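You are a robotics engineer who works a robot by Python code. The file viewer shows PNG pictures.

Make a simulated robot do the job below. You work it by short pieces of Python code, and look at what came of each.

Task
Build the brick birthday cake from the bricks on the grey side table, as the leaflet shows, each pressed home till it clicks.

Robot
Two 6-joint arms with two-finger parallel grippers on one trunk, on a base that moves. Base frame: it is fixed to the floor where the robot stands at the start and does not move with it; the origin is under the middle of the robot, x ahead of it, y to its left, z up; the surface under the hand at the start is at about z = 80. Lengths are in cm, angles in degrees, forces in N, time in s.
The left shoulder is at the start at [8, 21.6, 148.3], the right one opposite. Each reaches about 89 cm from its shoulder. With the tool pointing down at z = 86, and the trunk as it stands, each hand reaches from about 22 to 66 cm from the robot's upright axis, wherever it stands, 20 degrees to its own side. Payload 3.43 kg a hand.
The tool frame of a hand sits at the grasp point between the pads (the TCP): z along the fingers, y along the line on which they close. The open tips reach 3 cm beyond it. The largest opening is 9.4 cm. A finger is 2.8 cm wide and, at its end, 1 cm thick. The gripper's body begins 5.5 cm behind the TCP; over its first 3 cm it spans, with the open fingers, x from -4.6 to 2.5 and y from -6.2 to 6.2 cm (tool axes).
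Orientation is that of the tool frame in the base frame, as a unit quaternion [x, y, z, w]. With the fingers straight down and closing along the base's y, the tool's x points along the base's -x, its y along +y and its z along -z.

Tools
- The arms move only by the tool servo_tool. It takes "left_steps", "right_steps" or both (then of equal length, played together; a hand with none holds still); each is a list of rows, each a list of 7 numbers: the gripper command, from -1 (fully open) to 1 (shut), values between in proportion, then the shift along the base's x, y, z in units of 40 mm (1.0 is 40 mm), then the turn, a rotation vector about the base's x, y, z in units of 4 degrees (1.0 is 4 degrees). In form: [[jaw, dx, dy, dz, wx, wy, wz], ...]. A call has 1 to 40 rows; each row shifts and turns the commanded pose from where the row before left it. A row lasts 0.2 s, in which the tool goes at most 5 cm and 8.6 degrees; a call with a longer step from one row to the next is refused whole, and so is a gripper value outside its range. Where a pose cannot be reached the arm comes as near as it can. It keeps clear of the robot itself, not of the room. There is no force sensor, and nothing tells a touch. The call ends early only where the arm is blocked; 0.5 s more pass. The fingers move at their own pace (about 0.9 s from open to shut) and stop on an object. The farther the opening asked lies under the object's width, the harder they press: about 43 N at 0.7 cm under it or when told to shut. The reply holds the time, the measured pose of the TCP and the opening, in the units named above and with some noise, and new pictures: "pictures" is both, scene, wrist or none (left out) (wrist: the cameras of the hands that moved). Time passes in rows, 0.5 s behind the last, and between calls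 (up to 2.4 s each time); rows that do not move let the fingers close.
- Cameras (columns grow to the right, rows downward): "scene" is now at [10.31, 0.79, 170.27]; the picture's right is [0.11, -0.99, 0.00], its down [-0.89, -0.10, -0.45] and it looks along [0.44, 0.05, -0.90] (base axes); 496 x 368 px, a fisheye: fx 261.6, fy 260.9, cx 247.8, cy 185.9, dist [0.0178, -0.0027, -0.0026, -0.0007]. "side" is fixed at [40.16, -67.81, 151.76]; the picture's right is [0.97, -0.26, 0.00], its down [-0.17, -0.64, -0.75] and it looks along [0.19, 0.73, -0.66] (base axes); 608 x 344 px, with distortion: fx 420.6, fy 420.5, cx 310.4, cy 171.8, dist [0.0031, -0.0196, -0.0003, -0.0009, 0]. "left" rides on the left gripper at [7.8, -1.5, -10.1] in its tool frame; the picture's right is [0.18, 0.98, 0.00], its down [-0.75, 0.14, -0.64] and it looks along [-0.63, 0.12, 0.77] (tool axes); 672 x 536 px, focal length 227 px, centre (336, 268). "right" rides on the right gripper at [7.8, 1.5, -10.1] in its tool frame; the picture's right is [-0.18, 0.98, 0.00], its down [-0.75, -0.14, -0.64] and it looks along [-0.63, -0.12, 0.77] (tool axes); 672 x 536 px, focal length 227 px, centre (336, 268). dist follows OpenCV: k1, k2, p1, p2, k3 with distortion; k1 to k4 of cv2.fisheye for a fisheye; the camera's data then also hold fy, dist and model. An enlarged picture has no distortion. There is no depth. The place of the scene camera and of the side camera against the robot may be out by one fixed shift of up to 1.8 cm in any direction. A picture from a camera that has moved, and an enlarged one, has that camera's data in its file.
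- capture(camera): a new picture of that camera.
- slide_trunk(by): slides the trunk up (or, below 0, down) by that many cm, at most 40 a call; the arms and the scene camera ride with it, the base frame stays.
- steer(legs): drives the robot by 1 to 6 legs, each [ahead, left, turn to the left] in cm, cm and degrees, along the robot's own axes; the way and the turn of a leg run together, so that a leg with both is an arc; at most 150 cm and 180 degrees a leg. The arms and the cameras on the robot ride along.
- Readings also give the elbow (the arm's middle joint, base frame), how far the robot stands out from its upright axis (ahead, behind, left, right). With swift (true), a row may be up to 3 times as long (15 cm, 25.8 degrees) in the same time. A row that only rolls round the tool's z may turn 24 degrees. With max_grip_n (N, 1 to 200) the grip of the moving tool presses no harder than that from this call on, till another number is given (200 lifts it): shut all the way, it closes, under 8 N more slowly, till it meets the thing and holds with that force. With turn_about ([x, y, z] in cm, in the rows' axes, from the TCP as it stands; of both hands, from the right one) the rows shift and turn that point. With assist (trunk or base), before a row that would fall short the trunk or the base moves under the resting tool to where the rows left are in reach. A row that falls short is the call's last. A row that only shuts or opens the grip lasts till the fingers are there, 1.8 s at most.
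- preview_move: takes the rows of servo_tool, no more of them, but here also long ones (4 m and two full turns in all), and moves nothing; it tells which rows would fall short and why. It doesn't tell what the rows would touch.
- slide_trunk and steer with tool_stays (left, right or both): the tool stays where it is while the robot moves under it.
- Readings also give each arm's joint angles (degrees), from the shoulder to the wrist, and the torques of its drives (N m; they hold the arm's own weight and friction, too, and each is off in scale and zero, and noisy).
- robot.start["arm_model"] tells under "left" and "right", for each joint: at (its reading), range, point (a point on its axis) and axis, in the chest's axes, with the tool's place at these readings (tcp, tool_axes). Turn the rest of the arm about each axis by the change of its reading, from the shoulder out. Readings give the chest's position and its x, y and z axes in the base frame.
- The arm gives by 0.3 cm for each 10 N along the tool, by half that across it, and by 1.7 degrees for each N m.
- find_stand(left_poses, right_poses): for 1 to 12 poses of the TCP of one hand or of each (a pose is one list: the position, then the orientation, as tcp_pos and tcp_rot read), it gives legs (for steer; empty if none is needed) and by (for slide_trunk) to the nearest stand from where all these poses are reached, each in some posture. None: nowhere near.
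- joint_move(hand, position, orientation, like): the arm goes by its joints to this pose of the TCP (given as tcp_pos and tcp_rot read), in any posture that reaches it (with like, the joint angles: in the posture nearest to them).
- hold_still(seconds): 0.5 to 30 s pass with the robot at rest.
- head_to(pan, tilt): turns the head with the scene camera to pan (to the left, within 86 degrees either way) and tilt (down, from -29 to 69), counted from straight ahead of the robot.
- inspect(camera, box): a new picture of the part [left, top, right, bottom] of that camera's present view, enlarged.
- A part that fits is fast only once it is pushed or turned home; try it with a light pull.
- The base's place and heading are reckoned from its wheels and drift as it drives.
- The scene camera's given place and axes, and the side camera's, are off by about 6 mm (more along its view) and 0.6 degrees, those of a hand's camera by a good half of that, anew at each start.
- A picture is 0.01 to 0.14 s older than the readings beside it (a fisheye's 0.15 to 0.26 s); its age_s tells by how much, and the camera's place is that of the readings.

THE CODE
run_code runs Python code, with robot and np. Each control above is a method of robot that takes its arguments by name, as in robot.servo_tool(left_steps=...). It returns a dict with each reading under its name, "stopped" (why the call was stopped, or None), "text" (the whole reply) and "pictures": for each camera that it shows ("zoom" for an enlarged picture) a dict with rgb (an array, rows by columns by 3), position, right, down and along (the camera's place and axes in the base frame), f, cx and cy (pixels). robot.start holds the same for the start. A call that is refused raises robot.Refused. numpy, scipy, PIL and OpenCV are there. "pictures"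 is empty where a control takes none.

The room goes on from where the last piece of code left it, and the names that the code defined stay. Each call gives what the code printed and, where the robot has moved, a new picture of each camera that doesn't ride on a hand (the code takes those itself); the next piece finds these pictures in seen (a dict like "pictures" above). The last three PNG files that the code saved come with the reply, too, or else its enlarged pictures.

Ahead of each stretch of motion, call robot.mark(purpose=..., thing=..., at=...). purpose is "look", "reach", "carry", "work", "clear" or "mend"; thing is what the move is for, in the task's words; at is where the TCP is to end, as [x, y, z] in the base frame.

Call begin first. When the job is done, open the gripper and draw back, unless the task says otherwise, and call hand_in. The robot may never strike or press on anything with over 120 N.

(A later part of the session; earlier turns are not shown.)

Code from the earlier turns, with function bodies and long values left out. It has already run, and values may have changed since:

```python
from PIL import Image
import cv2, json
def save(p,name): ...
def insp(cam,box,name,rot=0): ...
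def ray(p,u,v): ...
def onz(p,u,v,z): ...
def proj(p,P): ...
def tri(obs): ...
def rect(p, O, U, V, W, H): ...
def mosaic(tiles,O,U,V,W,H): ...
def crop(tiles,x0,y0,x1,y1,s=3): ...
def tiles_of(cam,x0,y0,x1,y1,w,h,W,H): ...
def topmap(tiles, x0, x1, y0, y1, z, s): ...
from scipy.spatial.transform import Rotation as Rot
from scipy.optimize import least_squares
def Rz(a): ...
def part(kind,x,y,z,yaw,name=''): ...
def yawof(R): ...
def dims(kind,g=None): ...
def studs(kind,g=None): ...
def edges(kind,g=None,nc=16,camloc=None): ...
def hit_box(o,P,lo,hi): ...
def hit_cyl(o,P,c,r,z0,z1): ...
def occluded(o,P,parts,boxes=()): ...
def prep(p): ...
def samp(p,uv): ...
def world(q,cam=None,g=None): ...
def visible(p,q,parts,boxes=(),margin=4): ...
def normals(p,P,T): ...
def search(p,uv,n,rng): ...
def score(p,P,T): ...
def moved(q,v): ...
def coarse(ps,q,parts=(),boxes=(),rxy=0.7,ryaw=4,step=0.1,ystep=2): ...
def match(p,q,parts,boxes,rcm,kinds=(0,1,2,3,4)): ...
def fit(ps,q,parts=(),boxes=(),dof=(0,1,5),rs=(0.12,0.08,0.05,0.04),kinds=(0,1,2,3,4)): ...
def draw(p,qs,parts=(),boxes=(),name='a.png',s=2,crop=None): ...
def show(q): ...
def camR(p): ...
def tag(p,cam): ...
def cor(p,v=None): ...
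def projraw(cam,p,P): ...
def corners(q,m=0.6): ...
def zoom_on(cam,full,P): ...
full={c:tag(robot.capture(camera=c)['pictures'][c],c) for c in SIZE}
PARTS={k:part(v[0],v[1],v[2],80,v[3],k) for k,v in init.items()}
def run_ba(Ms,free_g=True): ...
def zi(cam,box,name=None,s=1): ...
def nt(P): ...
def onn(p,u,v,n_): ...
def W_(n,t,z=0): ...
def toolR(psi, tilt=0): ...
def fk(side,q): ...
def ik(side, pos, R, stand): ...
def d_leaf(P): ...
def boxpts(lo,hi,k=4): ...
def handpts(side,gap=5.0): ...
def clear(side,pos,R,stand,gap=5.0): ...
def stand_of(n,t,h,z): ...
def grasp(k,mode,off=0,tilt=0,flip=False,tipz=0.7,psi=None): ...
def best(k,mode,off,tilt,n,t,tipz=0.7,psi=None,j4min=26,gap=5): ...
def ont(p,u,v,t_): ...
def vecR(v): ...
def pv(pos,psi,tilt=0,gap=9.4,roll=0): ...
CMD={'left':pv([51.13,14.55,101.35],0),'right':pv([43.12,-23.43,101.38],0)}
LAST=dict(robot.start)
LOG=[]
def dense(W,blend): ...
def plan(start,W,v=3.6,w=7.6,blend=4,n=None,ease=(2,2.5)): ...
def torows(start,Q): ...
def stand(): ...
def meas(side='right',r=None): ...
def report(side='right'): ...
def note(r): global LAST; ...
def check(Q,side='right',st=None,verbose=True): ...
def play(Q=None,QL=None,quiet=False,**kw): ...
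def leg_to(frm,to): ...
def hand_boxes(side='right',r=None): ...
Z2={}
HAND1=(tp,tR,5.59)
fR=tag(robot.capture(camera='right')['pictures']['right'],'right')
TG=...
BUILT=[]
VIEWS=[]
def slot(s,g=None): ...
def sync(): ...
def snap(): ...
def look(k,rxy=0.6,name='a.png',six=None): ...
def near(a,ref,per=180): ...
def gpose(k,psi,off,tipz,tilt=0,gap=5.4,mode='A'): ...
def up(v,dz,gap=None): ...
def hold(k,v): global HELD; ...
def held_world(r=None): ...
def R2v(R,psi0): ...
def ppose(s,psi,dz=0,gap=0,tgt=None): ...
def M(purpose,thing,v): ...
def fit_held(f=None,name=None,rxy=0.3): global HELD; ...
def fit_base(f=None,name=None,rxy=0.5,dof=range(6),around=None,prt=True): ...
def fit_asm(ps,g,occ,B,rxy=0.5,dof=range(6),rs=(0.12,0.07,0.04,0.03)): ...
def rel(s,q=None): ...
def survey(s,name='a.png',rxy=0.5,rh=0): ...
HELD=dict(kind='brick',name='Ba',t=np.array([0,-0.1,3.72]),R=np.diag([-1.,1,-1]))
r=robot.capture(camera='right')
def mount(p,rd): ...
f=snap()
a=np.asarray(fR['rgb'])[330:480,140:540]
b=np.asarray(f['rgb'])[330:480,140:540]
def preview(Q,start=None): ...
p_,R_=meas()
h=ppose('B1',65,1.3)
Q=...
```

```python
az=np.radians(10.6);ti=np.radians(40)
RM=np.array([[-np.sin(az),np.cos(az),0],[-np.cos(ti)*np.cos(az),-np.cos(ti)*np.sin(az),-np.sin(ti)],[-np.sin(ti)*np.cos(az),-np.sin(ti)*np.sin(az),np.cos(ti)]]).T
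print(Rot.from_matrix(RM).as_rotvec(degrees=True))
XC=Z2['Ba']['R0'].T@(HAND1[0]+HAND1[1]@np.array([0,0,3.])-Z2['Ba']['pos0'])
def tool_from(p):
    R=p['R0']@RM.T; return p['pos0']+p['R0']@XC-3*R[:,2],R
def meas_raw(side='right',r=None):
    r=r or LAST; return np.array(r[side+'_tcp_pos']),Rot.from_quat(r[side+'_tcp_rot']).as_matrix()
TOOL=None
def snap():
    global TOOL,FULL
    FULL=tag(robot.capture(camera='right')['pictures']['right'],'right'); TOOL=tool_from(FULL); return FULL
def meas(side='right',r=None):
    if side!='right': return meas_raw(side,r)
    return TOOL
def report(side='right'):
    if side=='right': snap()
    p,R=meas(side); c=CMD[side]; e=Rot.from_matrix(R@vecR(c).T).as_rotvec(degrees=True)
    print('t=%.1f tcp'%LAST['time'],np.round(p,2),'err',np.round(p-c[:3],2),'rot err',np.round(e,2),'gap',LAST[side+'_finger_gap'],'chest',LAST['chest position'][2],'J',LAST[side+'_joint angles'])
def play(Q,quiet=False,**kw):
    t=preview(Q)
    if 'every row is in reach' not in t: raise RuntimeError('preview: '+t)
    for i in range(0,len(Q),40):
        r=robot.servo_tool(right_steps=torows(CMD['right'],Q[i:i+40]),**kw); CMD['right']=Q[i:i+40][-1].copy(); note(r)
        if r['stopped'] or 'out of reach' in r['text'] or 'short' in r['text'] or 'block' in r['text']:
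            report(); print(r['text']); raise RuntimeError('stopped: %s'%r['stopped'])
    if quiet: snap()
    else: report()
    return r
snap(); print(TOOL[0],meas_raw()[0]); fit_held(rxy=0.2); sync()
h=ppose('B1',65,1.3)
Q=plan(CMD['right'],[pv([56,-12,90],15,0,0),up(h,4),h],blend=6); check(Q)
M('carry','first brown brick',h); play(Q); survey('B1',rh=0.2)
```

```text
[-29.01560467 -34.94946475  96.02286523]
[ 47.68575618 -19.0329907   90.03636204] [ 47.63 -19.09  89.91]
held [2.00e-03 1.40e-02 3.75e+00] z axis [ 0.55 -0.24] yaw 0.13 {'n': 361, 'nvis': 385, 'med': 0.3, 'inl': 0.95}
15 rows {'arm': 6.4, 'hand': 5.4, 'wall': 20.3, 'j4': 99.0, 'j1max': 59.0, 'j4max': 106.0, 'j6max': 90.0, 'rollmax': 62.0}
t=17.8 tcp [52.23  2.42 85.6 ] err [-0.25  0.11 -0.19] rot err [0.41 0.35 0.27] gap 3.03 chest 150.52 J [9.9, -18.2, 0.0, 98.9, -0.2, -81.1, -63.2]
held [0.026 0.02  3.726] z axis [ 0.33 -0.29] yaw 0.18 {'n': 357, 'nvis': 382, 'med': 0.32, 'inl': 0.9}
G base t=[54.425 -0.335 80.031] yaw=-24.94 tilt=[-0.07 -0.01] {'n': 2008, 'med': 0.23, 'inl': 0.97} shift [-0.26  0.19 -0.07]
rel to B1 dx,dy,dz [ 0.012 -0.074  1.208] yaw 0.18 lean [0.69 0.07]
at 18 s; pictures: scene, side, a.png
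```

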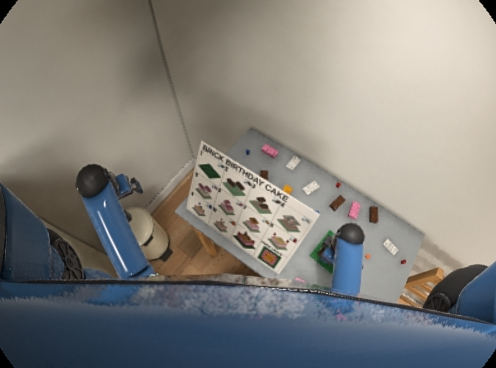

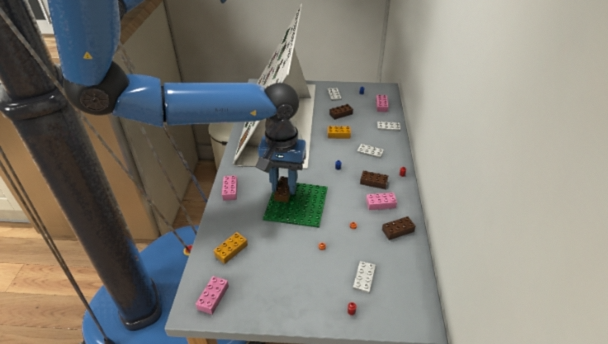

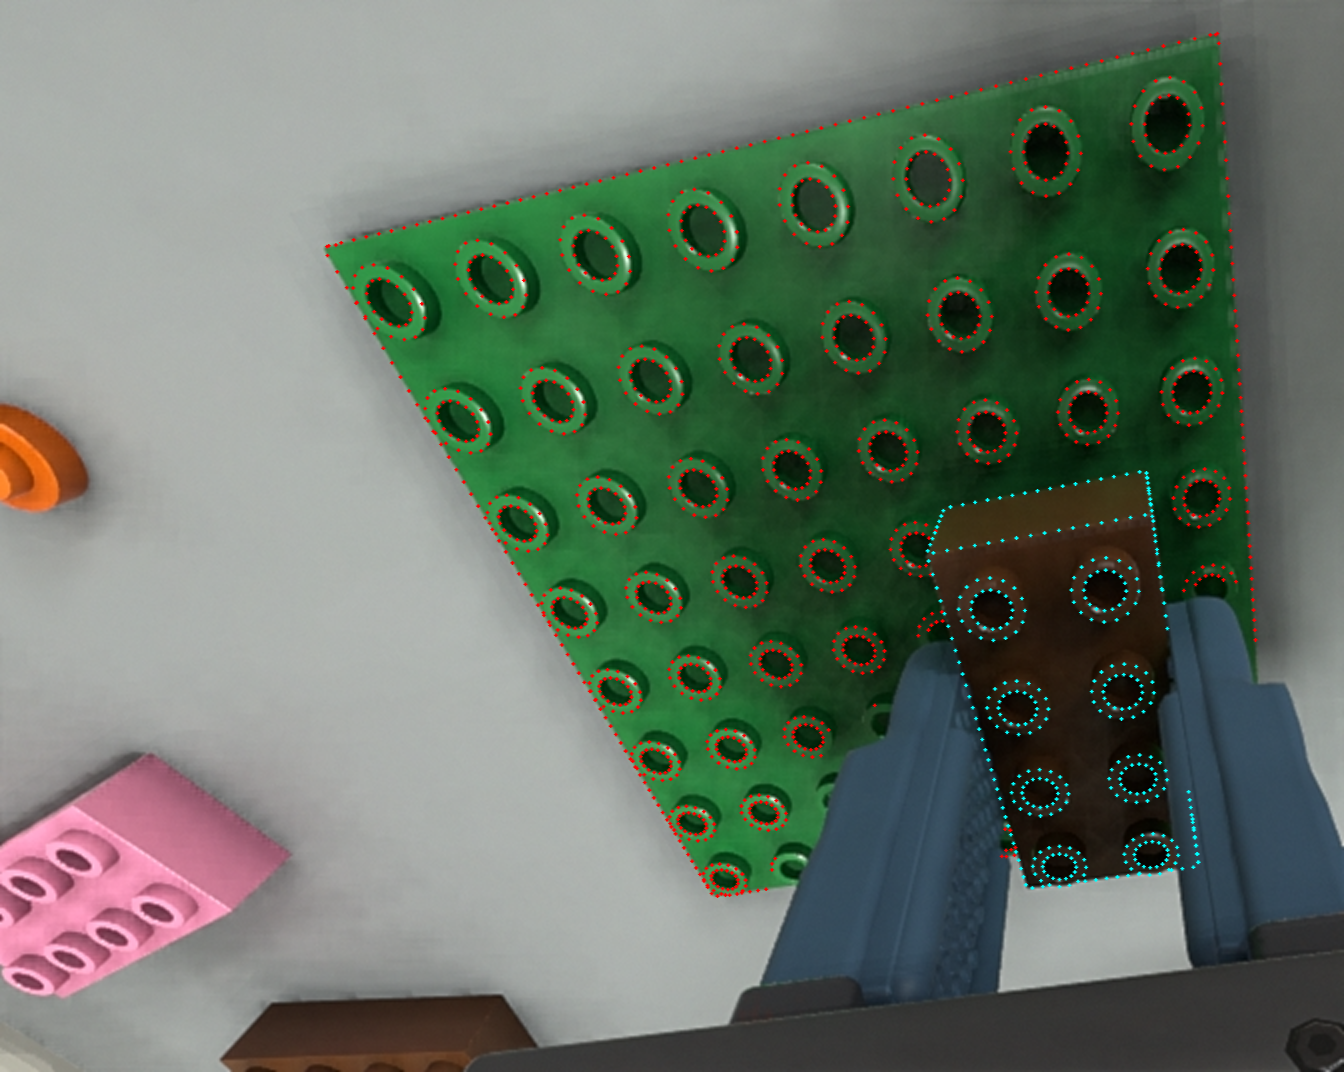

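```python
def sync():
    p,R=meas(); c=CMD['right']; c[:3]=p; c[3:6]=R2v(R,c[3])
def torq(): return np.array(LAST['right_joint torques'])
sync(); print(CMD['right'],torq())
a=ppose('B1',65,0.6); b=ppose('B1',65,0.0); print(b)
Q=np.vstack([plan(CMD['right'],[a],n=2),plan(a,[b],n=3)])
M('work','first brown brick',b); play(Q); print(torq()); survey('B1',rxy=0.2,rh=0.1)
zi('side',[250,165,352,223],'b.png',2);
```

```text
[52.2342992   2.42079941 85.60197684 65.41939115 -0.35681786 -0.33403262
  0.        ] [-0.24  2.97  0.23  6.92  0.03  0.1   0.02]
[52.21335611  2.50824858 84.39382472 65.23348471 -0.29468724  0.35654145
  0.        ]
t=19.0 tcp [52.35  2.34 84.74] err [ 0.13 -0.17  0.34] rot err [-0.46 -0.24  0.22] gap 3.03 chest 150.45 J [9.0, -18.0, 0.0, 97.0, -0.8, -78.7, -62.1]
[-0.63  1.42  0.32  4.35  0.59  0.59 -0.02]
held [0.026 0.02  3.726] z axis [ 0.33 -0.31] yaw 0.17 {'n': 358, 'nvis': 382, 'med': 0.32, 'inl': 0.91}
G base t=[54.612 -0.517 80.052] yaw=-24.73 tilt=[-0.12  0.09] {'n': 1915, 'med': 0.21, 'inl': 0.97} shift [ 0.19 -0.18  0.02]
rel to B1 dx,dy,dz [-0.02  -0.016  0.328] yaw 0.02 lean [-0.31  0.25]
at 19 s; pictures: scene, side, a.png, b.png
```

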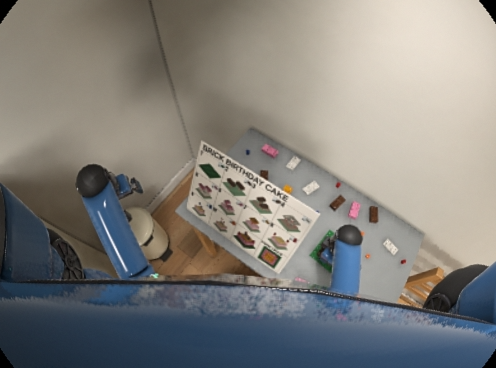

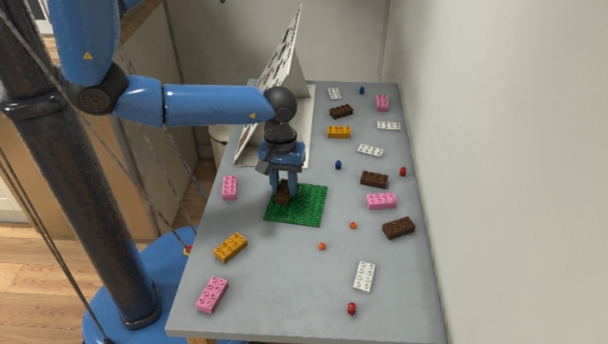

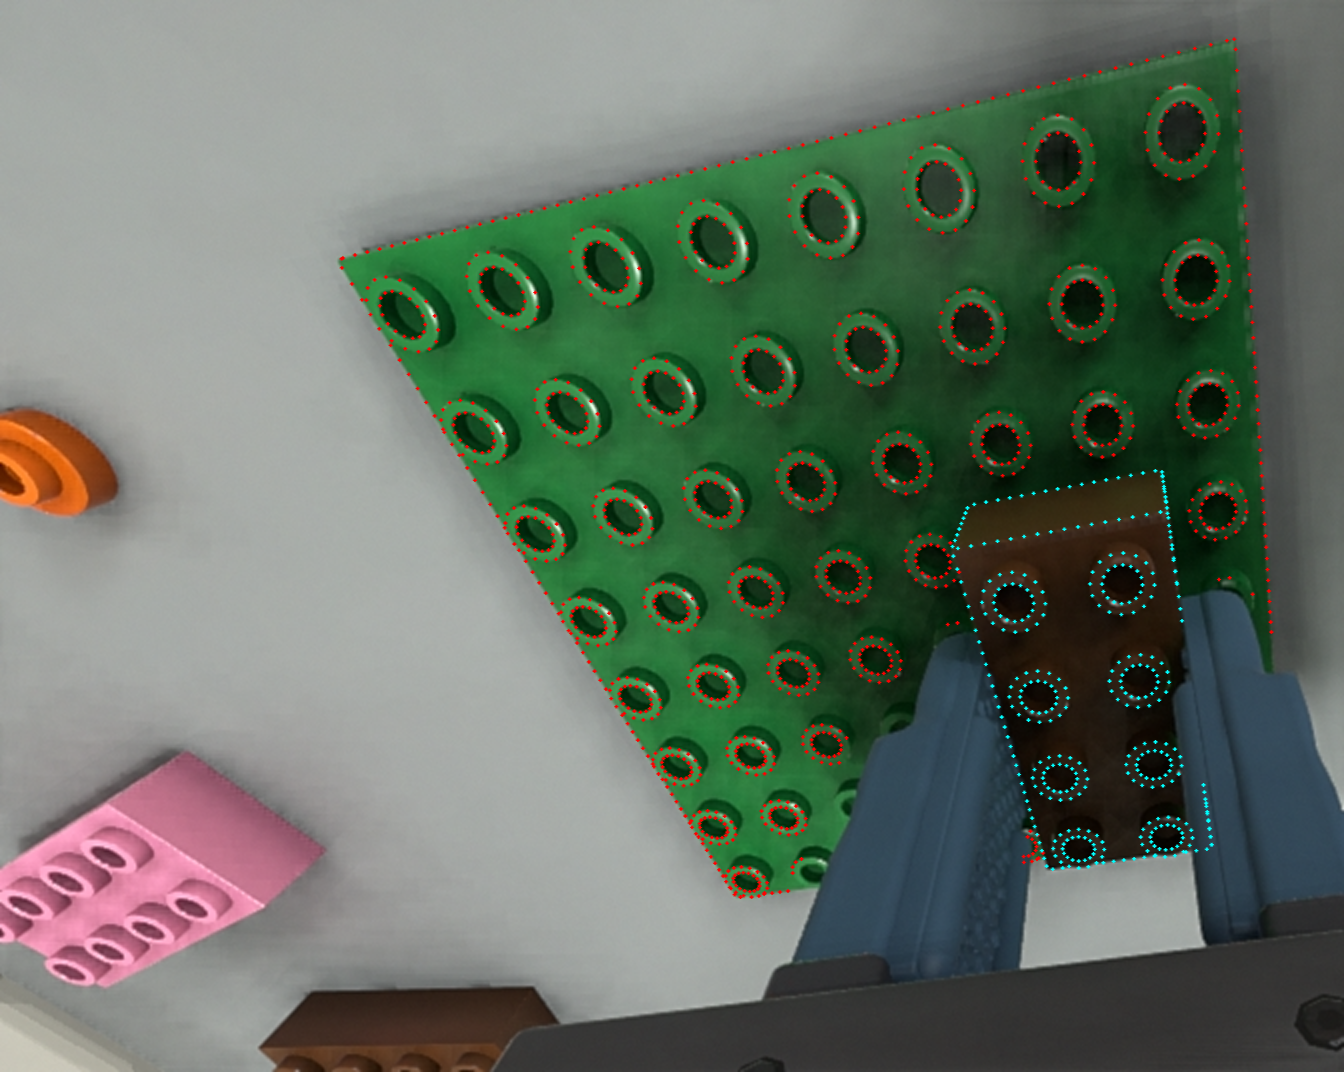

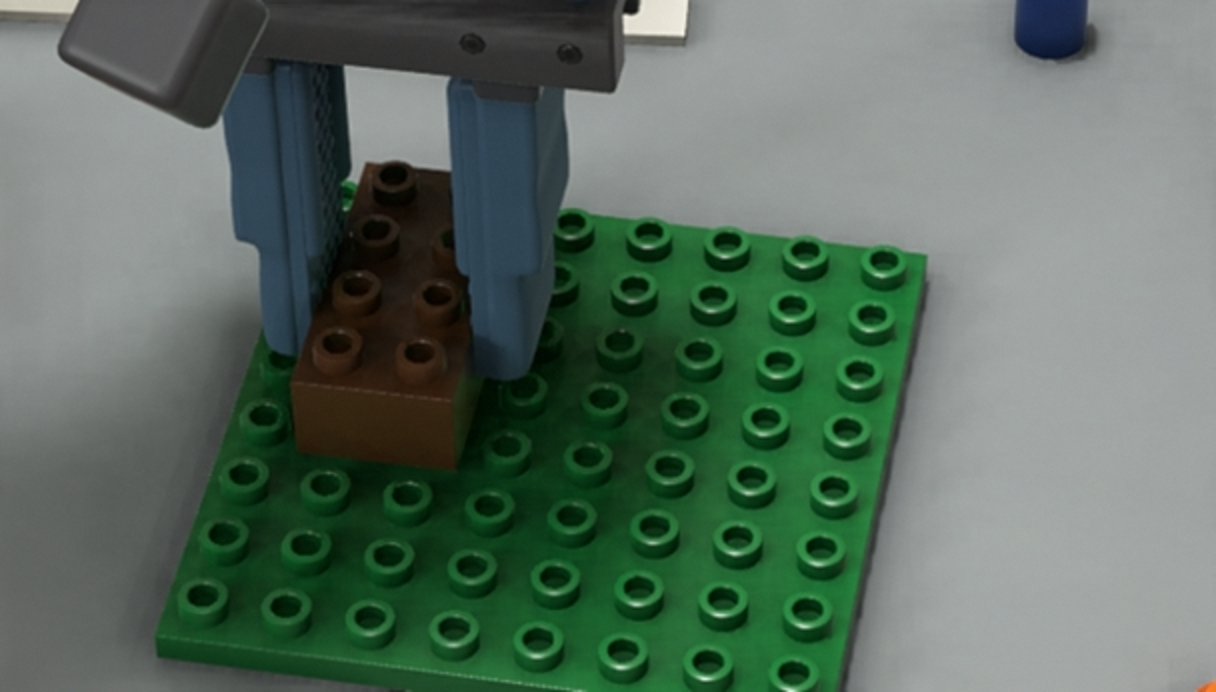

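```python
b2=up(CMD['right'],-0.6); Q=plan(CMD['right'],[b2],n=3)
M('work','first brown brick',up(b,0)); play(Q); print(torq()); survey('B1',rxy=0.25,rh=0.1,name=None)
zi('side',[250,165,352,223],'b.png',2);
```

```text
t=19.8 tcp [52.26  2.46 84.39] err [ 0.04 -0.05  0.6 ] rot err [-0.37 -0.3   0.32] gap 3.03 chest 150.57 J [9.1, -17.8, 0.0, 96.3, -0.7, -78.0, -62.2]
[ 0.44 -0.44  0.24  1.84 -0.27  0.28  0.06]
held [0.024 0.022 3.727] z axis [ 0.35 -0.34] yaw 0.15 {'n': 358, 'nvis': 379, 'med': 0.32, 'inl': 0.92}
G base t=[54.524 -0.391 79.992] yaw=-24.65 tilt=[-0.07  0.02] {'n': 1995, 'med': 0.21, 'inl': 0.97} shift [-0.09  0.13 -0.06]
rel to B1 dx,dy,dz [-0.016 -0.015  0.036] yaw 0.05 lean [-0.37  0.16]
at 20 s; pictures: scene, side, b.png
```

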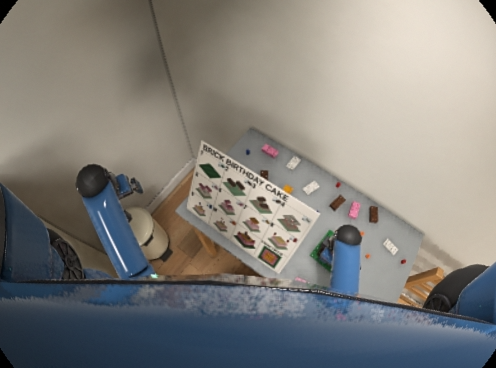

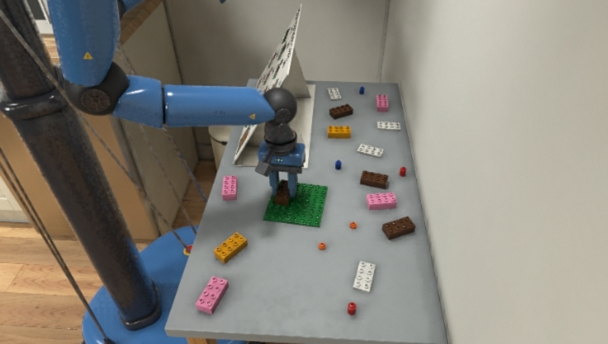

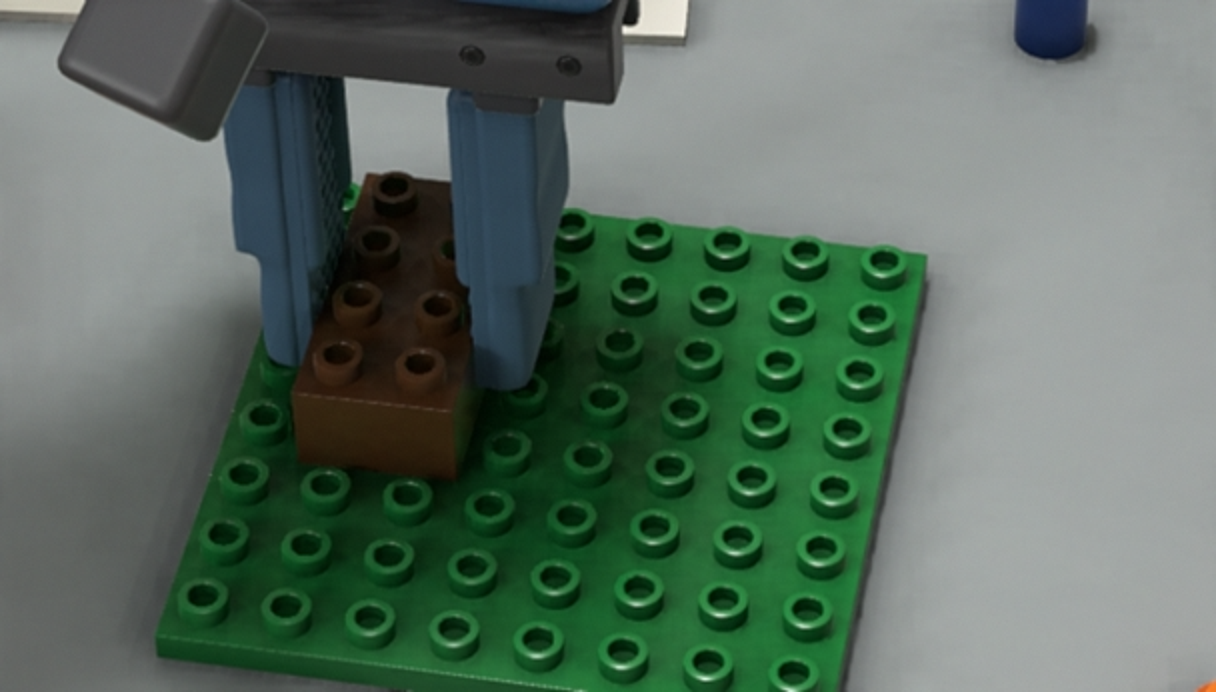

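```python
b3=up(CMD['right'],-0.3); b4=up(b,0.35)
Q=np.vstack([b3,b3,plan(b3,[b4],n=3)])
M('work','first brown brick',b4); play(Q); print(torq()); survey('B1',rxy=0.25,rh=0.1,name=None)
zi('side',[250,165,352,223],'b.png',2);
```

```text
t=21.3 tcp [52.39  2.46 85.  ] err [ 0.18 -0.05  0.26] rot err [-0.24 -0.13  0.16] gap 3.03 chest 150.52 J [9.2, -18.1, 0.0, 97.1, -0.6, -78.8, -62.4]
[ 0.01  3.13  0.43  6.43 -0.07  0.13  0.02]
held [0.024 0.021 3.728] z axis [ 0.35 -0.34] yaw 0.15 {'n': 358, 'nvis': 380, 'med': 0.33, 'inl': 0.91}
G base t=[54.626 -0.365 80.318] yaw=-24.90 tilt=[ 1.51 -0.53] {'n': 1418, 'med': 0.65, 'inl': 0.74} shift [0.1  0.03 0.33]
rel to B1 dx,dy,dz [-0.021 -0.036  0.233] yaw 0.15 lean [-1.82 -0.05]
at 21 s; pictures: scene, side, b.png
```

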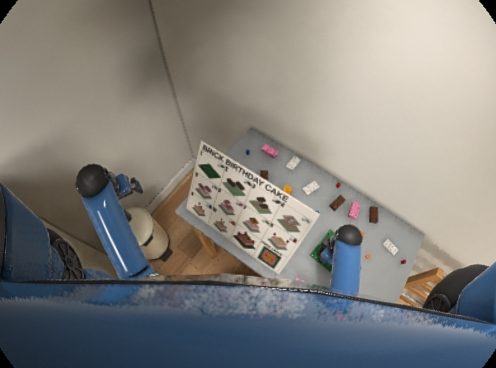

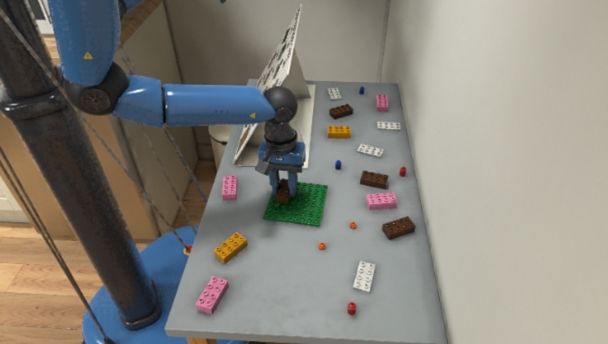

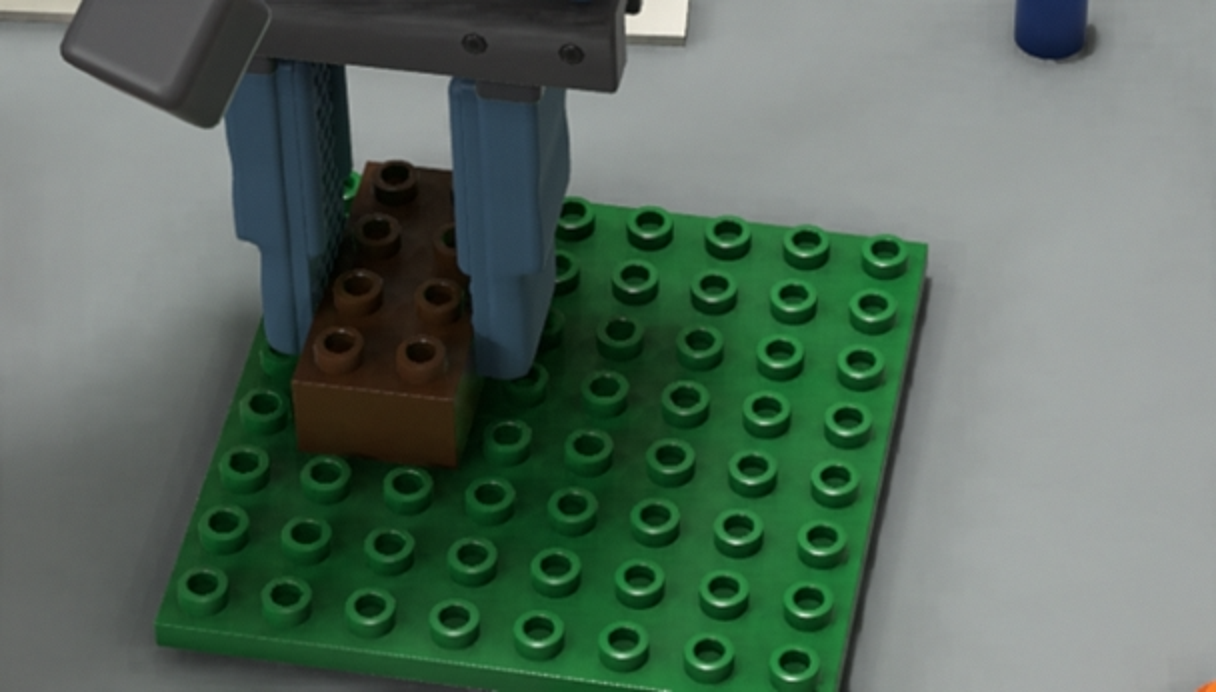

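```python
def check_pull(s,name=None):
    f=snap(); q,p=fit_held(f,rxy=0); T=TG[s]; g=PARTS['G']
    Rg=g['R']
    if q['kind'] in('brick','plate'):
        c=[q['R']@Rz(-T[4]+a) for a in(0,180)]; Rg=max(c,key=lambda R: np.trace(R.T@g['R']))
    keep=g; PARTS['G']=dict(g,R=Rg,t=q['t']-Rg@np.array(T[1:4])); g2,ps=fit_base(f,name=name,rxy=0.12); d=rel(s,q); PARTS['G']=keep; return g2,d
g2,d=check_pull('B1')
PARTS['G']=dict(PARTS['G'],t=np.array([54.56,-0.42,80.03]),R=Rz(-24.8))
def release_rows(seat,gap): return np.vstack([plan(CMD['right'],[seat],n=2),up(seat,0,gap)])
seat=up(b,-0.02); Q=release_rows(seat,4.8)
M('clear','first brown brick',up(seat,5)); play(Q,quiet=True); BUILT.append('B1'); HELD=None
g=gpose('Bb',7,-0.8,0.8); h=up(g,5); Q=plan(CMD['right'],[up(CMD['right'],6.5),up(h,1.5),h],blend=4); check(Q)
M('reach','second brown brick',g); play(Q); look('Bb')
```

```text
held [0.024 0.022 3.728] z axis [ 0.35 -0.35] yaw 0.15 {'n': 358, 'nvis': 380, 'med': 0.31, 'inl': 0.92}
G base t=[54.642 -0.386 80.601] yaw=-24.79 tilt=[ 0.03 -0.07] {'n': 1992, 'med': 0.23, 'inl': 0.97} shift [ 0.02  0.01 -0.05]
rel to B1 dx,dy,dz [-0.017 -0.014  0.03 ] yaw 0.04 lean [-0.27  0.16]
12 rows {'arm': 6.4, 'hand': 5.2, 'wall': 1.7, 'j4': 61.9, 'j1max': 32.0, 'j4max': 107.0, 'j6max': 91.0, 'rollmax': 62.0}
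t=25.1 tcp [ 73.34 -14.35  88.78] err [ 0.07 -0.08 -0.04] rot err [-0.27 -0.13  0.18] gap 5.33 chest 150.53 J [32.0, 19.5, 0.0, 62.2, -0.2, -81.4, -27.0]
Bb brick t=[ 74.129 -14.063  80.003] yaw=7.06 tilt=[0. 0.] {'n': 389, 'nvis': 389, 'med': 0.27, 'inl': 0.95} shift [ 0.06  0.11 -0.02]
at 25 s; pictures: scene, side, a.png
```

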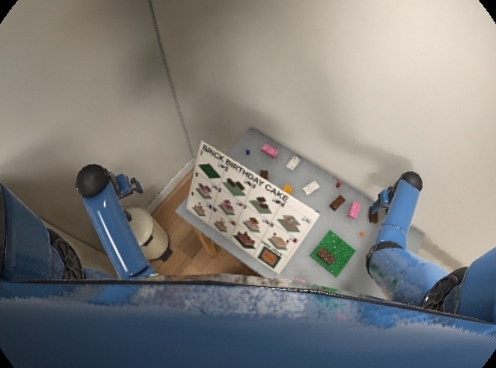

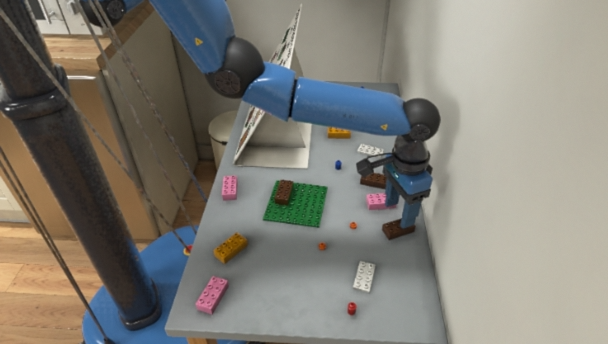

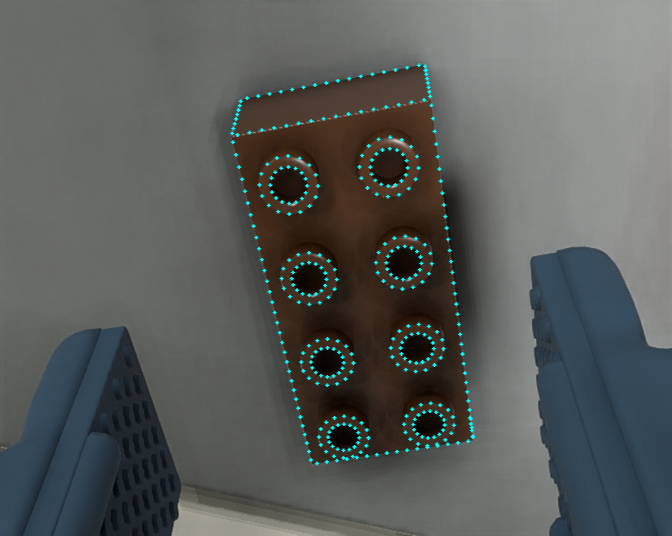

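```python
def pick(k,psi,off,tipz,thing,tilt=0,mode='A',v=2.2,path=None):
    sync(); g=gpose(k,psi,off,tipz,tilt,gap=CMD['right'][6],mode=mode)
    Q=plan(CMD['right'],[g],v=v) if path is None else path(g); Q=np.vstack([Q,up(g,0,0)]); check(Q)
    M('reach',thing,g); play(Q); hold(k,g); return g
g=pick('Bb',7,-0.8,0.8,'second brown brick'); q,p=fit_held(name='a.png')
sp=cor(zoom_on('side',full['side'],corners(q,1.0))); qs,info=fit([sp],coarse([sp],q,boxes=hand_boxes(),rxy=0.5,ryaw=0),boxes=hand_boxes(),rs=(0.15,0.1,0.06)); print(show(qs),info,qs['t']-q['t'])
im=draw(sp,[qs],boxes=hand_boxes(),name=None,s=2); tp,tR=meas()
for sx in(-1,1):
    for y in (1.58,2.58):
        u,v=2*proj(sp,tp+qs['t']-q['t']+tR@np.array([sx*1.4,-y,3])); cv2.circle(im,(int(u),int(v)),3,(255,0,0),-1)
Image.fromarray(im).save('b.png')
```

```text
6 rows {'arm': 15.9, 'hand': 25.5, 'wall': 1.6, 'j4': 45.4, 'j1max': 32.0, 'j4max': 60.0, 'j6max': 80.0, 'rollmax': 27.0}
t=27.3 tcp [ 73.43 -14.21  84.02] err [ 0.09 -0.05  0.22] rot err [-0.26  0.   -0.25] gap 3.03 chest 150.53 J [31.7, 23.9, 0.0, 45.8, -0.2, -69.5, -26.2]
held [-0.656  0.015  3.733] z axis [ 0.14 -0.36] yaw -0.16 {'n': 350, 'nvis': 373, 'med': 0.32, 'inl': 0.93}
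Bb brick t=[ 73.883 -14.407  80.288] yaw=6.81 tilt=[-0.1  -0.11] {'n': 194, 'nvis': 198, 'med': 0.33, 'inl': 0.97} [-0.19251788 -0.26871712  0.        ]
at 27 s; pictures: scene, side, a.png, b.png
```

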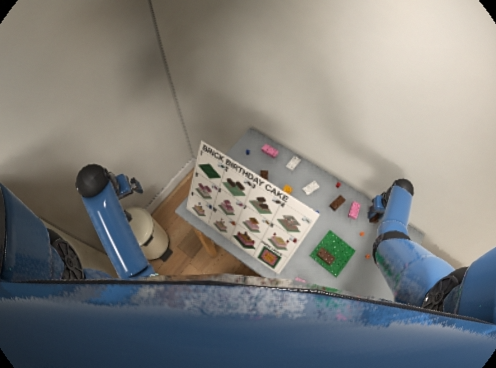

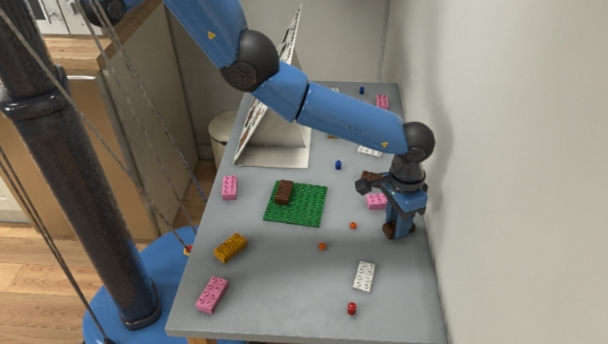

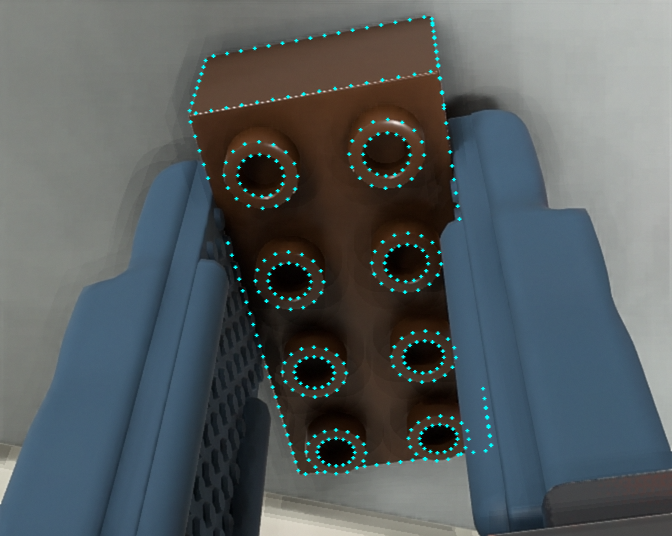

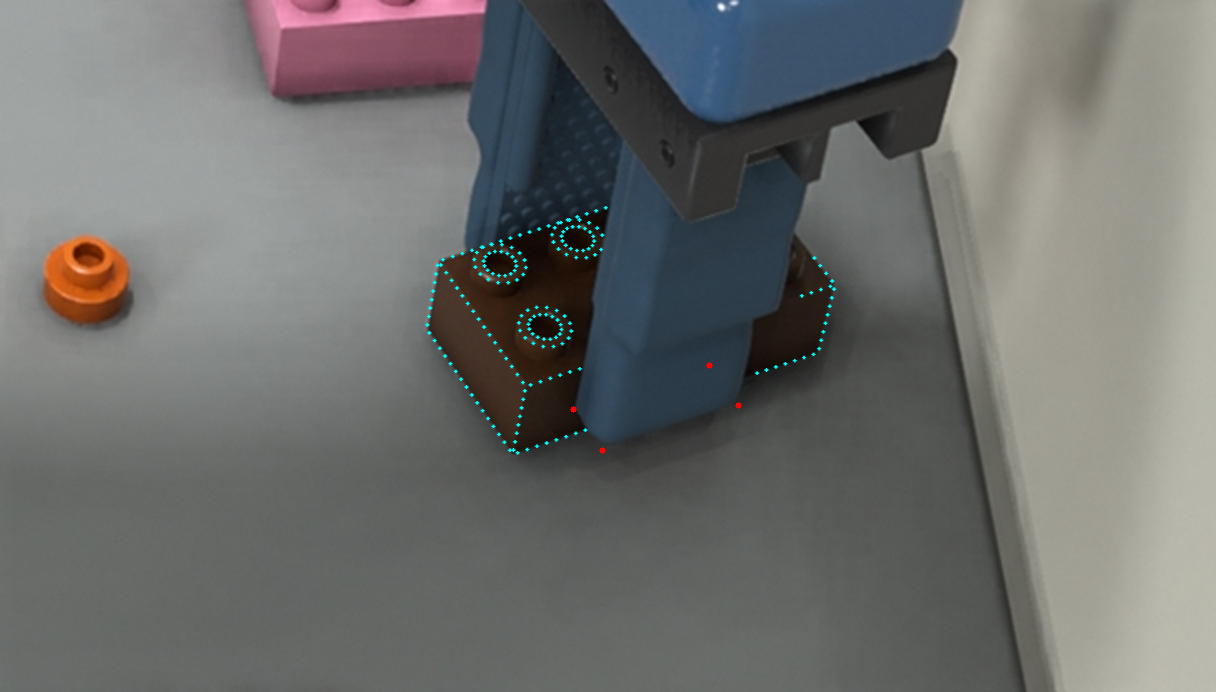

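```python
def carry(s,psi,thing,via=(),lift=5,dz=1.0,over=3.5,blend=4):
    sync(); h=ppose(s,psi,dz); Q=plan(CMD['right'],[up(CMD['right'],lift),*via,up(h,over),h],blend=blend); check(Q)
    M('carry',thing,ppose(s,psi,0)); play(Q); return survey(s,rh=0.3)
def press(s,psi,thing,depth=0.9,name=None):
    global SEAT
    sync(); a=ppose(s,psi,0.5); SEAT=ppose(s,psi,0.0); b=up(SEAT,-depth)
    Q=np.vstack([plan(CMD['right'],[a],n=2),plan(a,[b],n=5,ease=(1,1.5)),b])
    M('work',thing,SEAT); play(Q); print('torques',torq())
    f=snap(); q,p=fit_held(f,rxy=0.15); g,ps=fit_base(f,name=name,rxy=0.4); return rel(s,q)
def pull(s,thing,dz=0.4):
    b=up(SEAT,dz); M('work',thing,b); play(plan(CMD['right'],[b],n=3)); print('torques',torq()); return check_pull(s)
carry('B2',65,'second brown brick',lift=5.5)
```

```text
12 rows {'arm': 12.0, 'hand': 11.5, 'wall': 1.6, 'j4': 50.5, 'j1max': 32.0, 'j4max': 98.0, 'j6max': 88.0, 'rollmax': 76.0}
t=30.2 tcp [56.44 -3.72 85.19] err [-0.07  0.07 -0.22] rot err [-0.21  0.33  0.13] gap 3.03 chest 150.53 J [22.6, -11.2, 0.0, 92.4, -0.5, -81.1, -75.6]
held [-0.634  0.022  3.71 ] z axis [-0.12 -0.46] yaw -0.04 {'n': 345, 'nvis': 371, 'med': 0.28, 'inl': 0.94}
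G base t=[54.462 -0.474 80.06 ] yaw=-24.84 tilt=[-0.22  0.09] {'n': 1446, 'med': 0.39, 'inl': 0.9} shift [-0.1  -0.05  0.03]
rel to B2 dx,dy,dz [-0.047  0.086  0.76 ] yaw 0.05 lean [0.55 0.6 ]
at 30 s; pictures: scene, side, a.png
```

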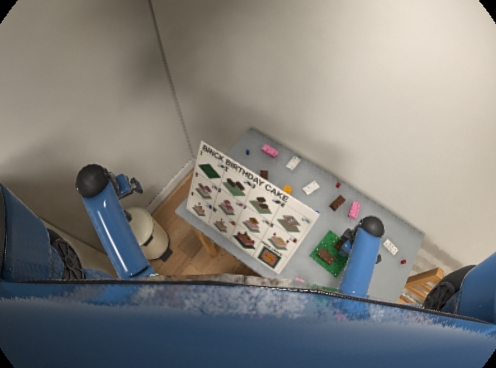

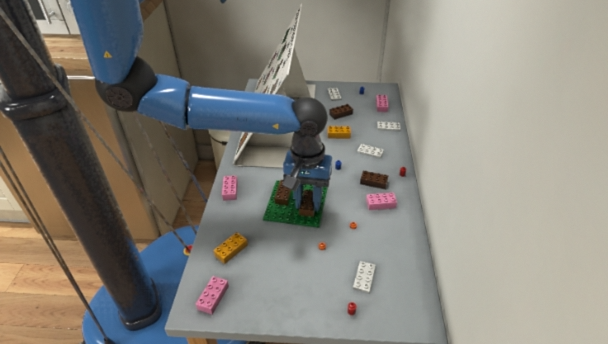

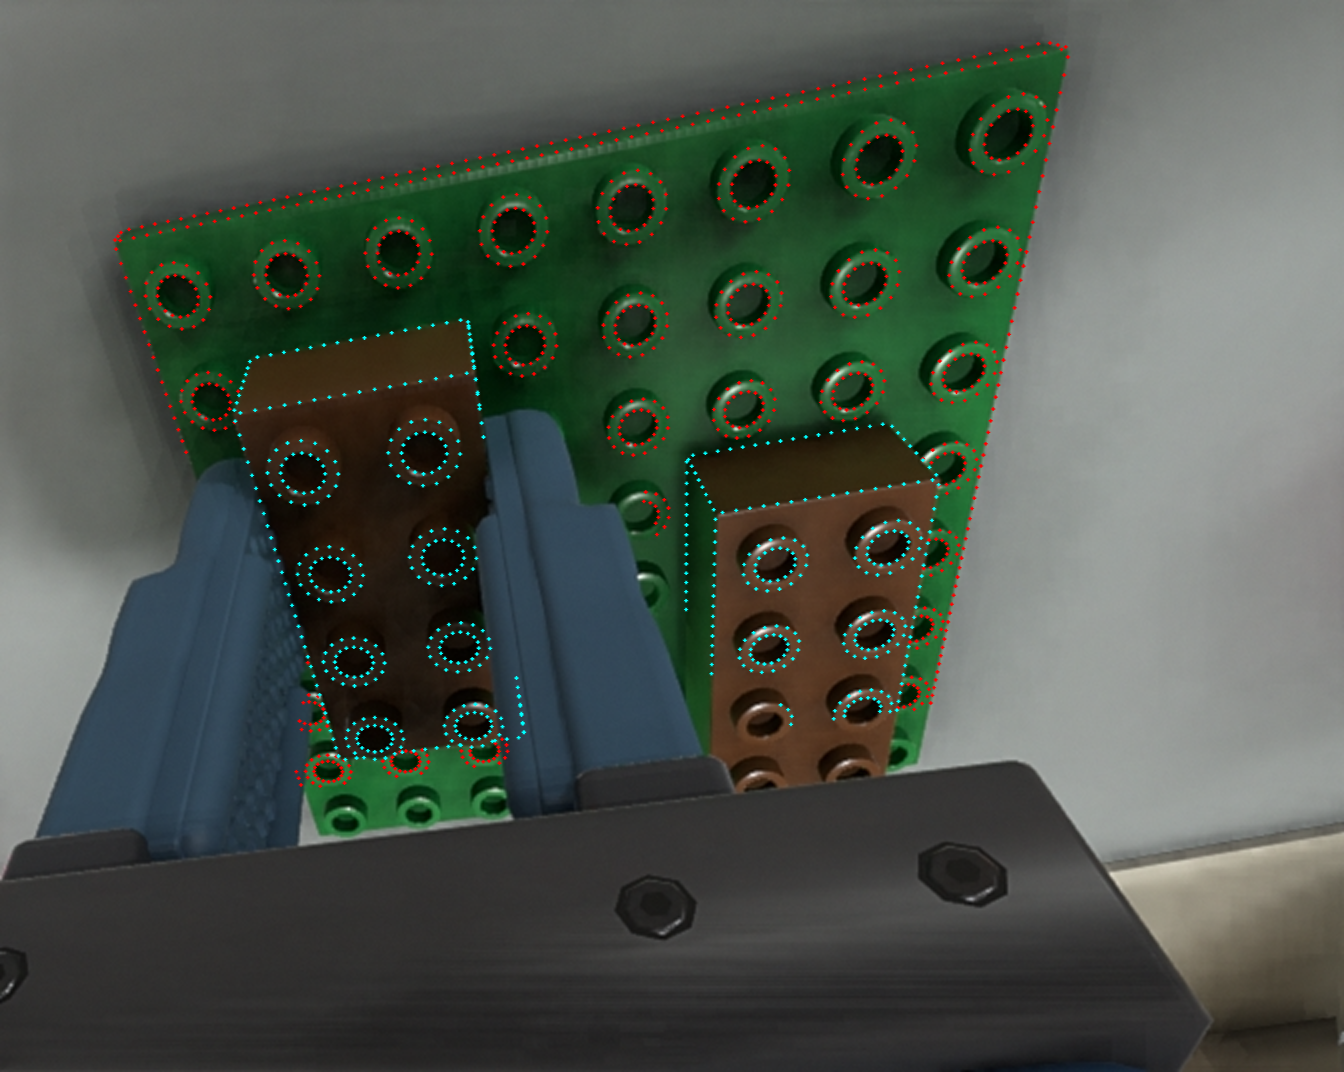

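```python
def audit(slots=None,f=None):
    f=f or snap(); B=hand_boxes(); occ=[held_world()] if HELD else []; qs=[slot(s) for s in BUILT]
    g0=PARTS['G']; ps=[]
    for sx in(-1,1):
        for sy in(-1,1):
            p=zoom_on('right',f,np.array([[sx*a,sy*b,z] for a in(0,6.6) for b in(0,6.6) for z in(0,1)])@g0['R'].T+g0['t'])
            if p is not None: ps.append(cor(p))
    g,info=fit(ps,g0,qs+occ,B,dof=range(6),rs=(0.1,0.06,0.04,0.03)); print(show(g),info)
    for s in slots or BUILT:
        q0=slot(s,g); p=zoom_on('right',f,corners(q0,0.3))
        if p is None: continue
        q,info=fit([cor(p)],q0,[slot(x,g) for x in BUILT]+occ,B,dof=(0,1,2,5) if q0['kind'] in('brick','plate') else (0,1,2),rs=(0.12,0.08,0.05,0.03),kinds=(0,1,2,4))
        print(s,np.round(g['R'].T@(q['t']-q0['t']),3),round(near(yawof(g['R'].T@q['R']),0,90),2),info)
    return g
g=audit()
sp=cor(zoom_on('side',full['side'],corners(slot('B1'),1.0))); 
gs,info=fit([sp],coarse([sp],PARTS['G'],[slot('B1')],hand_boxes(),rxy=0.5,ryaw=0),[slot('B1'),held_world()],hand_boxes(),rs=(0.15,0.1,0.06)); print(show(gs),info)
qs,info=fit([sp],slot('B1',gs),boxes=hand_boxes(),dof=(0,1,2),rs=(0.15,0.1,0.06)); print(gs['R'].T@(qs['t']-slot('B1',gs)['t']),info)
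draw(sp,[gs,slot('B1',gs)],[gs,slot('B1',gs),held_world()],hand_boxes(),name='a.png');
```

```text
G base t=[54.464 -0.468 80.036] yaw=-24.82 tilt=[-0.05  0.03] {'n': 1116, 'nvis': 1155, 'med': 0.26, 'inl': 0.94}
B1 [-0.049  0.047 -0.045] 0.14 {'n': 221, 'nvis': 223, 'med': 0.32, 'inl': 0.97}
G base t=[54.455 -0.556 80.06 ] yaw=-25.00 tilt=[-0.22  0.09] {'n': 1104, 'nvis': 1127, 'med': 0.29, 'inl': 0.96}
[ 0.04853445 -0.24555487  0.27526657] {'n': 275, 'nvis': 308, 'med': 0.26, 'inl': 0.97}
at 30 s; pictures: a.png
```

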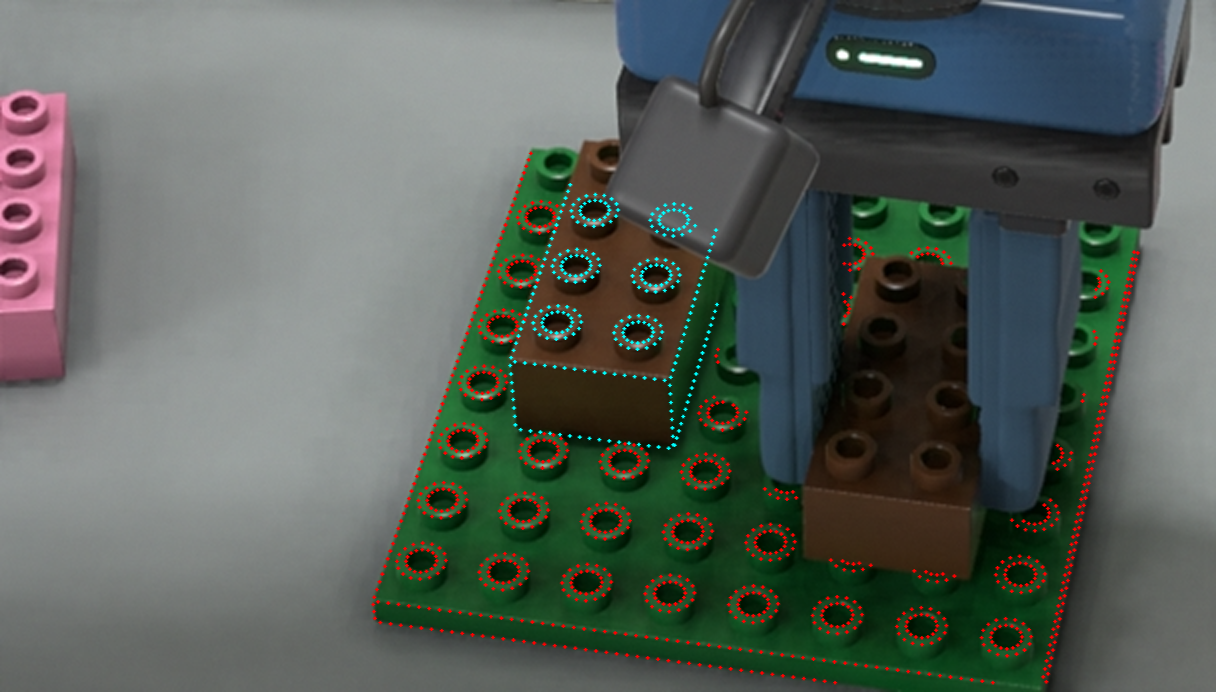

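```python
f=snap(); B=hand_boxes(); occ=[held_world(),slot('B1')]
for box in ([260,100,560,340],[290,130,540,330],[400,130,540,242],[300,130,440,242],[420,150,532,239],[0,0,672,536]):
    p=cor(zi('right',box)); g,info=fit([p],PARTS['G'],occ,B,dof=(0,1,2,5),rs=(0.1,0.06,0.04,0.03)); print(box,p['f'],p['cx'],p['cy'],show(g),info)
    q,info=fit([p],held_world(),[],B,dof=(0,1,2,5),rs=(0.1,0.06,0.04,0.03)); print('    ',show(q),info)
    q,info=fit([p],slot('B1'),[held_world()],B,dof=(0,1,2,5),rs=(0.1,0.06,0.04,0.03)); print('    ',show(q),info)
Image.fromarray(np.zeros((8,8,3),np.uint8)).save('a.png')
```

```text
[260, 100, 560, 340] 507.7 170.7 375.2 G base t=[54.463 -0.468 80.032] yaw=-24.86 tilt=[-0.22  0.09] {'n': 927, 'nvis': 964, 'med': 0.23, 'inl': 0.98}
     Bb brick t=[56.672 -3.177 81.484] yaw=65.19 tilt=[0.54 0.4 ] {'n': 353, 'nvis': 364, 'med': 0.29, 'inl': 0.93}
     B1 brick t=[52.209  2.341 80.673] yaw=65.38 tilt=[-0.22  0.09] {'n': 242, 'nvis': 255, 'med': 0.25, 'inl': 0.95}
[290, 130, 540, 330] 609.2 124.3 369.8 G base t=[54.464 -0.471 80.039] yaw=-24.86 tilt=[-0.22  0.09] {'n': 817, 'nvis': 855, 'med': 0.25, 'inl': 0.96}
     Bb brick t=[56.675 -3.178 81.486] yaw=65.17 tilt=[0.54 0.4 ] {'n': 343, 'nvis': 370, 'med': 0.29, 'inl': 0.94}
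     B1 brick t=[52.213  2.339 80.679] yaw=65.38 tilt=[-0.22  0.09] {'n': 243, 'nvis': 255, 'med': 0.25, 'inl': 0.96}
[400, 130, 540, 242] 1087.9 -305.3 660.4 G base t=[54.471 -0.48  80.069] yaw=-24.84 tilt=[-0.22  0.09] {'n': 372, 'nvis': 382, 'med': 0.22, 'inl': 0.94}
     Bb brick t=[56.682 -3.17  81.474] yaw=65.21 tilt=[0.54 0.4 ] None
     B1 brick t=[52.202  2.368 80.657] yaw=65.58 tilt=[-0.22  0.09] {'n': 116, 'nvis': 119, 'med': 0.33, 'inl': 0.95}
[300, 130, 440, 242] 1087.9 173.3 660.4 G base t=[54.468 -0.474 80.051] yaw=-24.84 tilt=[-0.22  0.09] {'n': 421, 'nvis': 426, 'med': 0.29, 'inl': 0.91}
     Bb brick t=[56.68  -3.17  81.476] yaw=65.26 tilt=[0.54 0.4 ] {'n': 164, 'nvis': 167, 'med': 0.31, 'inl': 0.96}
     B1 brick t=[52.175  2.342 80.696] yaw=66.10 tilt=[-0.22  0.09] {'n': 62, 'nvis': 63, 'med': 0.45, 'inl': 0.95}
[420, 150, 532, 239] 1364.0 -504.0 709.0 G base t=[54.469 -0.469 80.061] yaw=-24.79 tilt=[-0.22  0.09] {'n': 225, 'nvis': 229, 'med': 0.27, 'inl': 0.95}
     Bb brick t=[56.682 -3.17  81.474] yaw=65.21 tilt=[0.54 0.4 ] None
     B1 brick t=[52.207  2.357 80.669] yaw=65.51 tilt=[-0.22  0.09] {'n': 65, 'nvis': 69, 'med': 0.35, 'inl': 0.97}
[0, 0, 672, 536] 227.3 336.0 268.0 G base t=[54.457 -0.463 80.003] yaw=-24.91 tilt=[-0.22  0.09] {'n': 924, 'nvis': 961, 'med': 0.28, 'inl': 0.89}
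     Bb brick t=[56.657 -3.185 81.492] yaw=65.14 tilt=[0.54 0.4 ] {'n': 348, 'nvis': 359, 'med': 0.38, 'inl': 0.95}
     B1 brick t=[52.207  2.276 80.746] yaw=65.56 tilt=[-0.22  0.09] {'n': 244, 'nvis': 255, 'med': 0.31, 'inl': 0.95}
at 30 s; pictures: a.png
```

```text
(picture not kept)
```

```python
PARTS['G']=audit(['B1']); rel('B2')
d=press('B2',65,'second brown brick')
if abs(d[2])<0.12: pull('B2','second brown brick')
```

```text
G base t=[54.464 -0.468 80.036] yaw=-24.82 tilt=[-0.05  0.03] {'n': 1113, 'nvis': 1155, 'med': 0.26, 'inl': 0.94}
B1 [-0.048  0.046 -0.045] 0.14 {'n': 221, 'nvis': 223, 'med': 0.31, 'inl': 0.97}
rel to B2 dx,dy,dz [-0.051  0.079  0.794] yaw 0.03 lean [0.38 0.58]
t=31.9 tcp [56.52 -3.86 84.51] err [ 0.1  -0.02  1.02] rot err [0.29 0.02 0.07] gap 3.03 chest 150.48 J [23.6, -10.6, 0.0, 90.2, 0.3, -79.2, -76.7]
torques [ 0.11  2.27  0.12  1.07  0.14  0.75 -0.01]
held [-0.638  0.023  3.713] z axis [-0.07 -0.52] yaw -0.02 {'n': 345, 'nvis': 373, 'med': 0.3, 'inl': 0.94}
G base t=[54.574 -0.472 80.144] yaw=-24.77 tilt=[-0.28  0.06] {'n': 1382, 'med': 0.37, 'inl': 0.89} shift [ 0.11 -0.    0.11]
rel to B2 dx,dy,dz [-0.011 -0.004  0.001] yaw -0.01 lean [ 0.41 -0.23]
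t=33.0 tcp [56.38 -3.73 84.85] err [-0.03  0.11  0.06] rot err [ 0.29 -0.   -0.04] gap 3.03 chest 150.41 J [23.6, -11.2, 0.0, 91.5, 0.3, -79.9, -76.7]
torques [ 0.12  5.81  0.34  7.12 -0.02 -0.1   0.  ]
held [-0.636  0.021  3.71 ] z axis [-0.09 -0.45] yaw -0.0 {'n': 347, 'nvis': 374, 'med': 0.28, 'inl': 0.93}
G base t=[54.454 -0.34  80.502] yaw=-24.92 tilt=[-0.5  -0.02] {'n': 1325, 'med': 0.35, 'inl': 0.92} shift [ 0.02 -0.   -0.01]
rel to B2 dx,dy,dz [-0.012 -0.003 -0.017] yaw 0.02 lean [ 0.49 -0.05]
at 33 s; pictures: scene, side, 321_zoom.png, 322_zoom.png, 323_zoom.png
```

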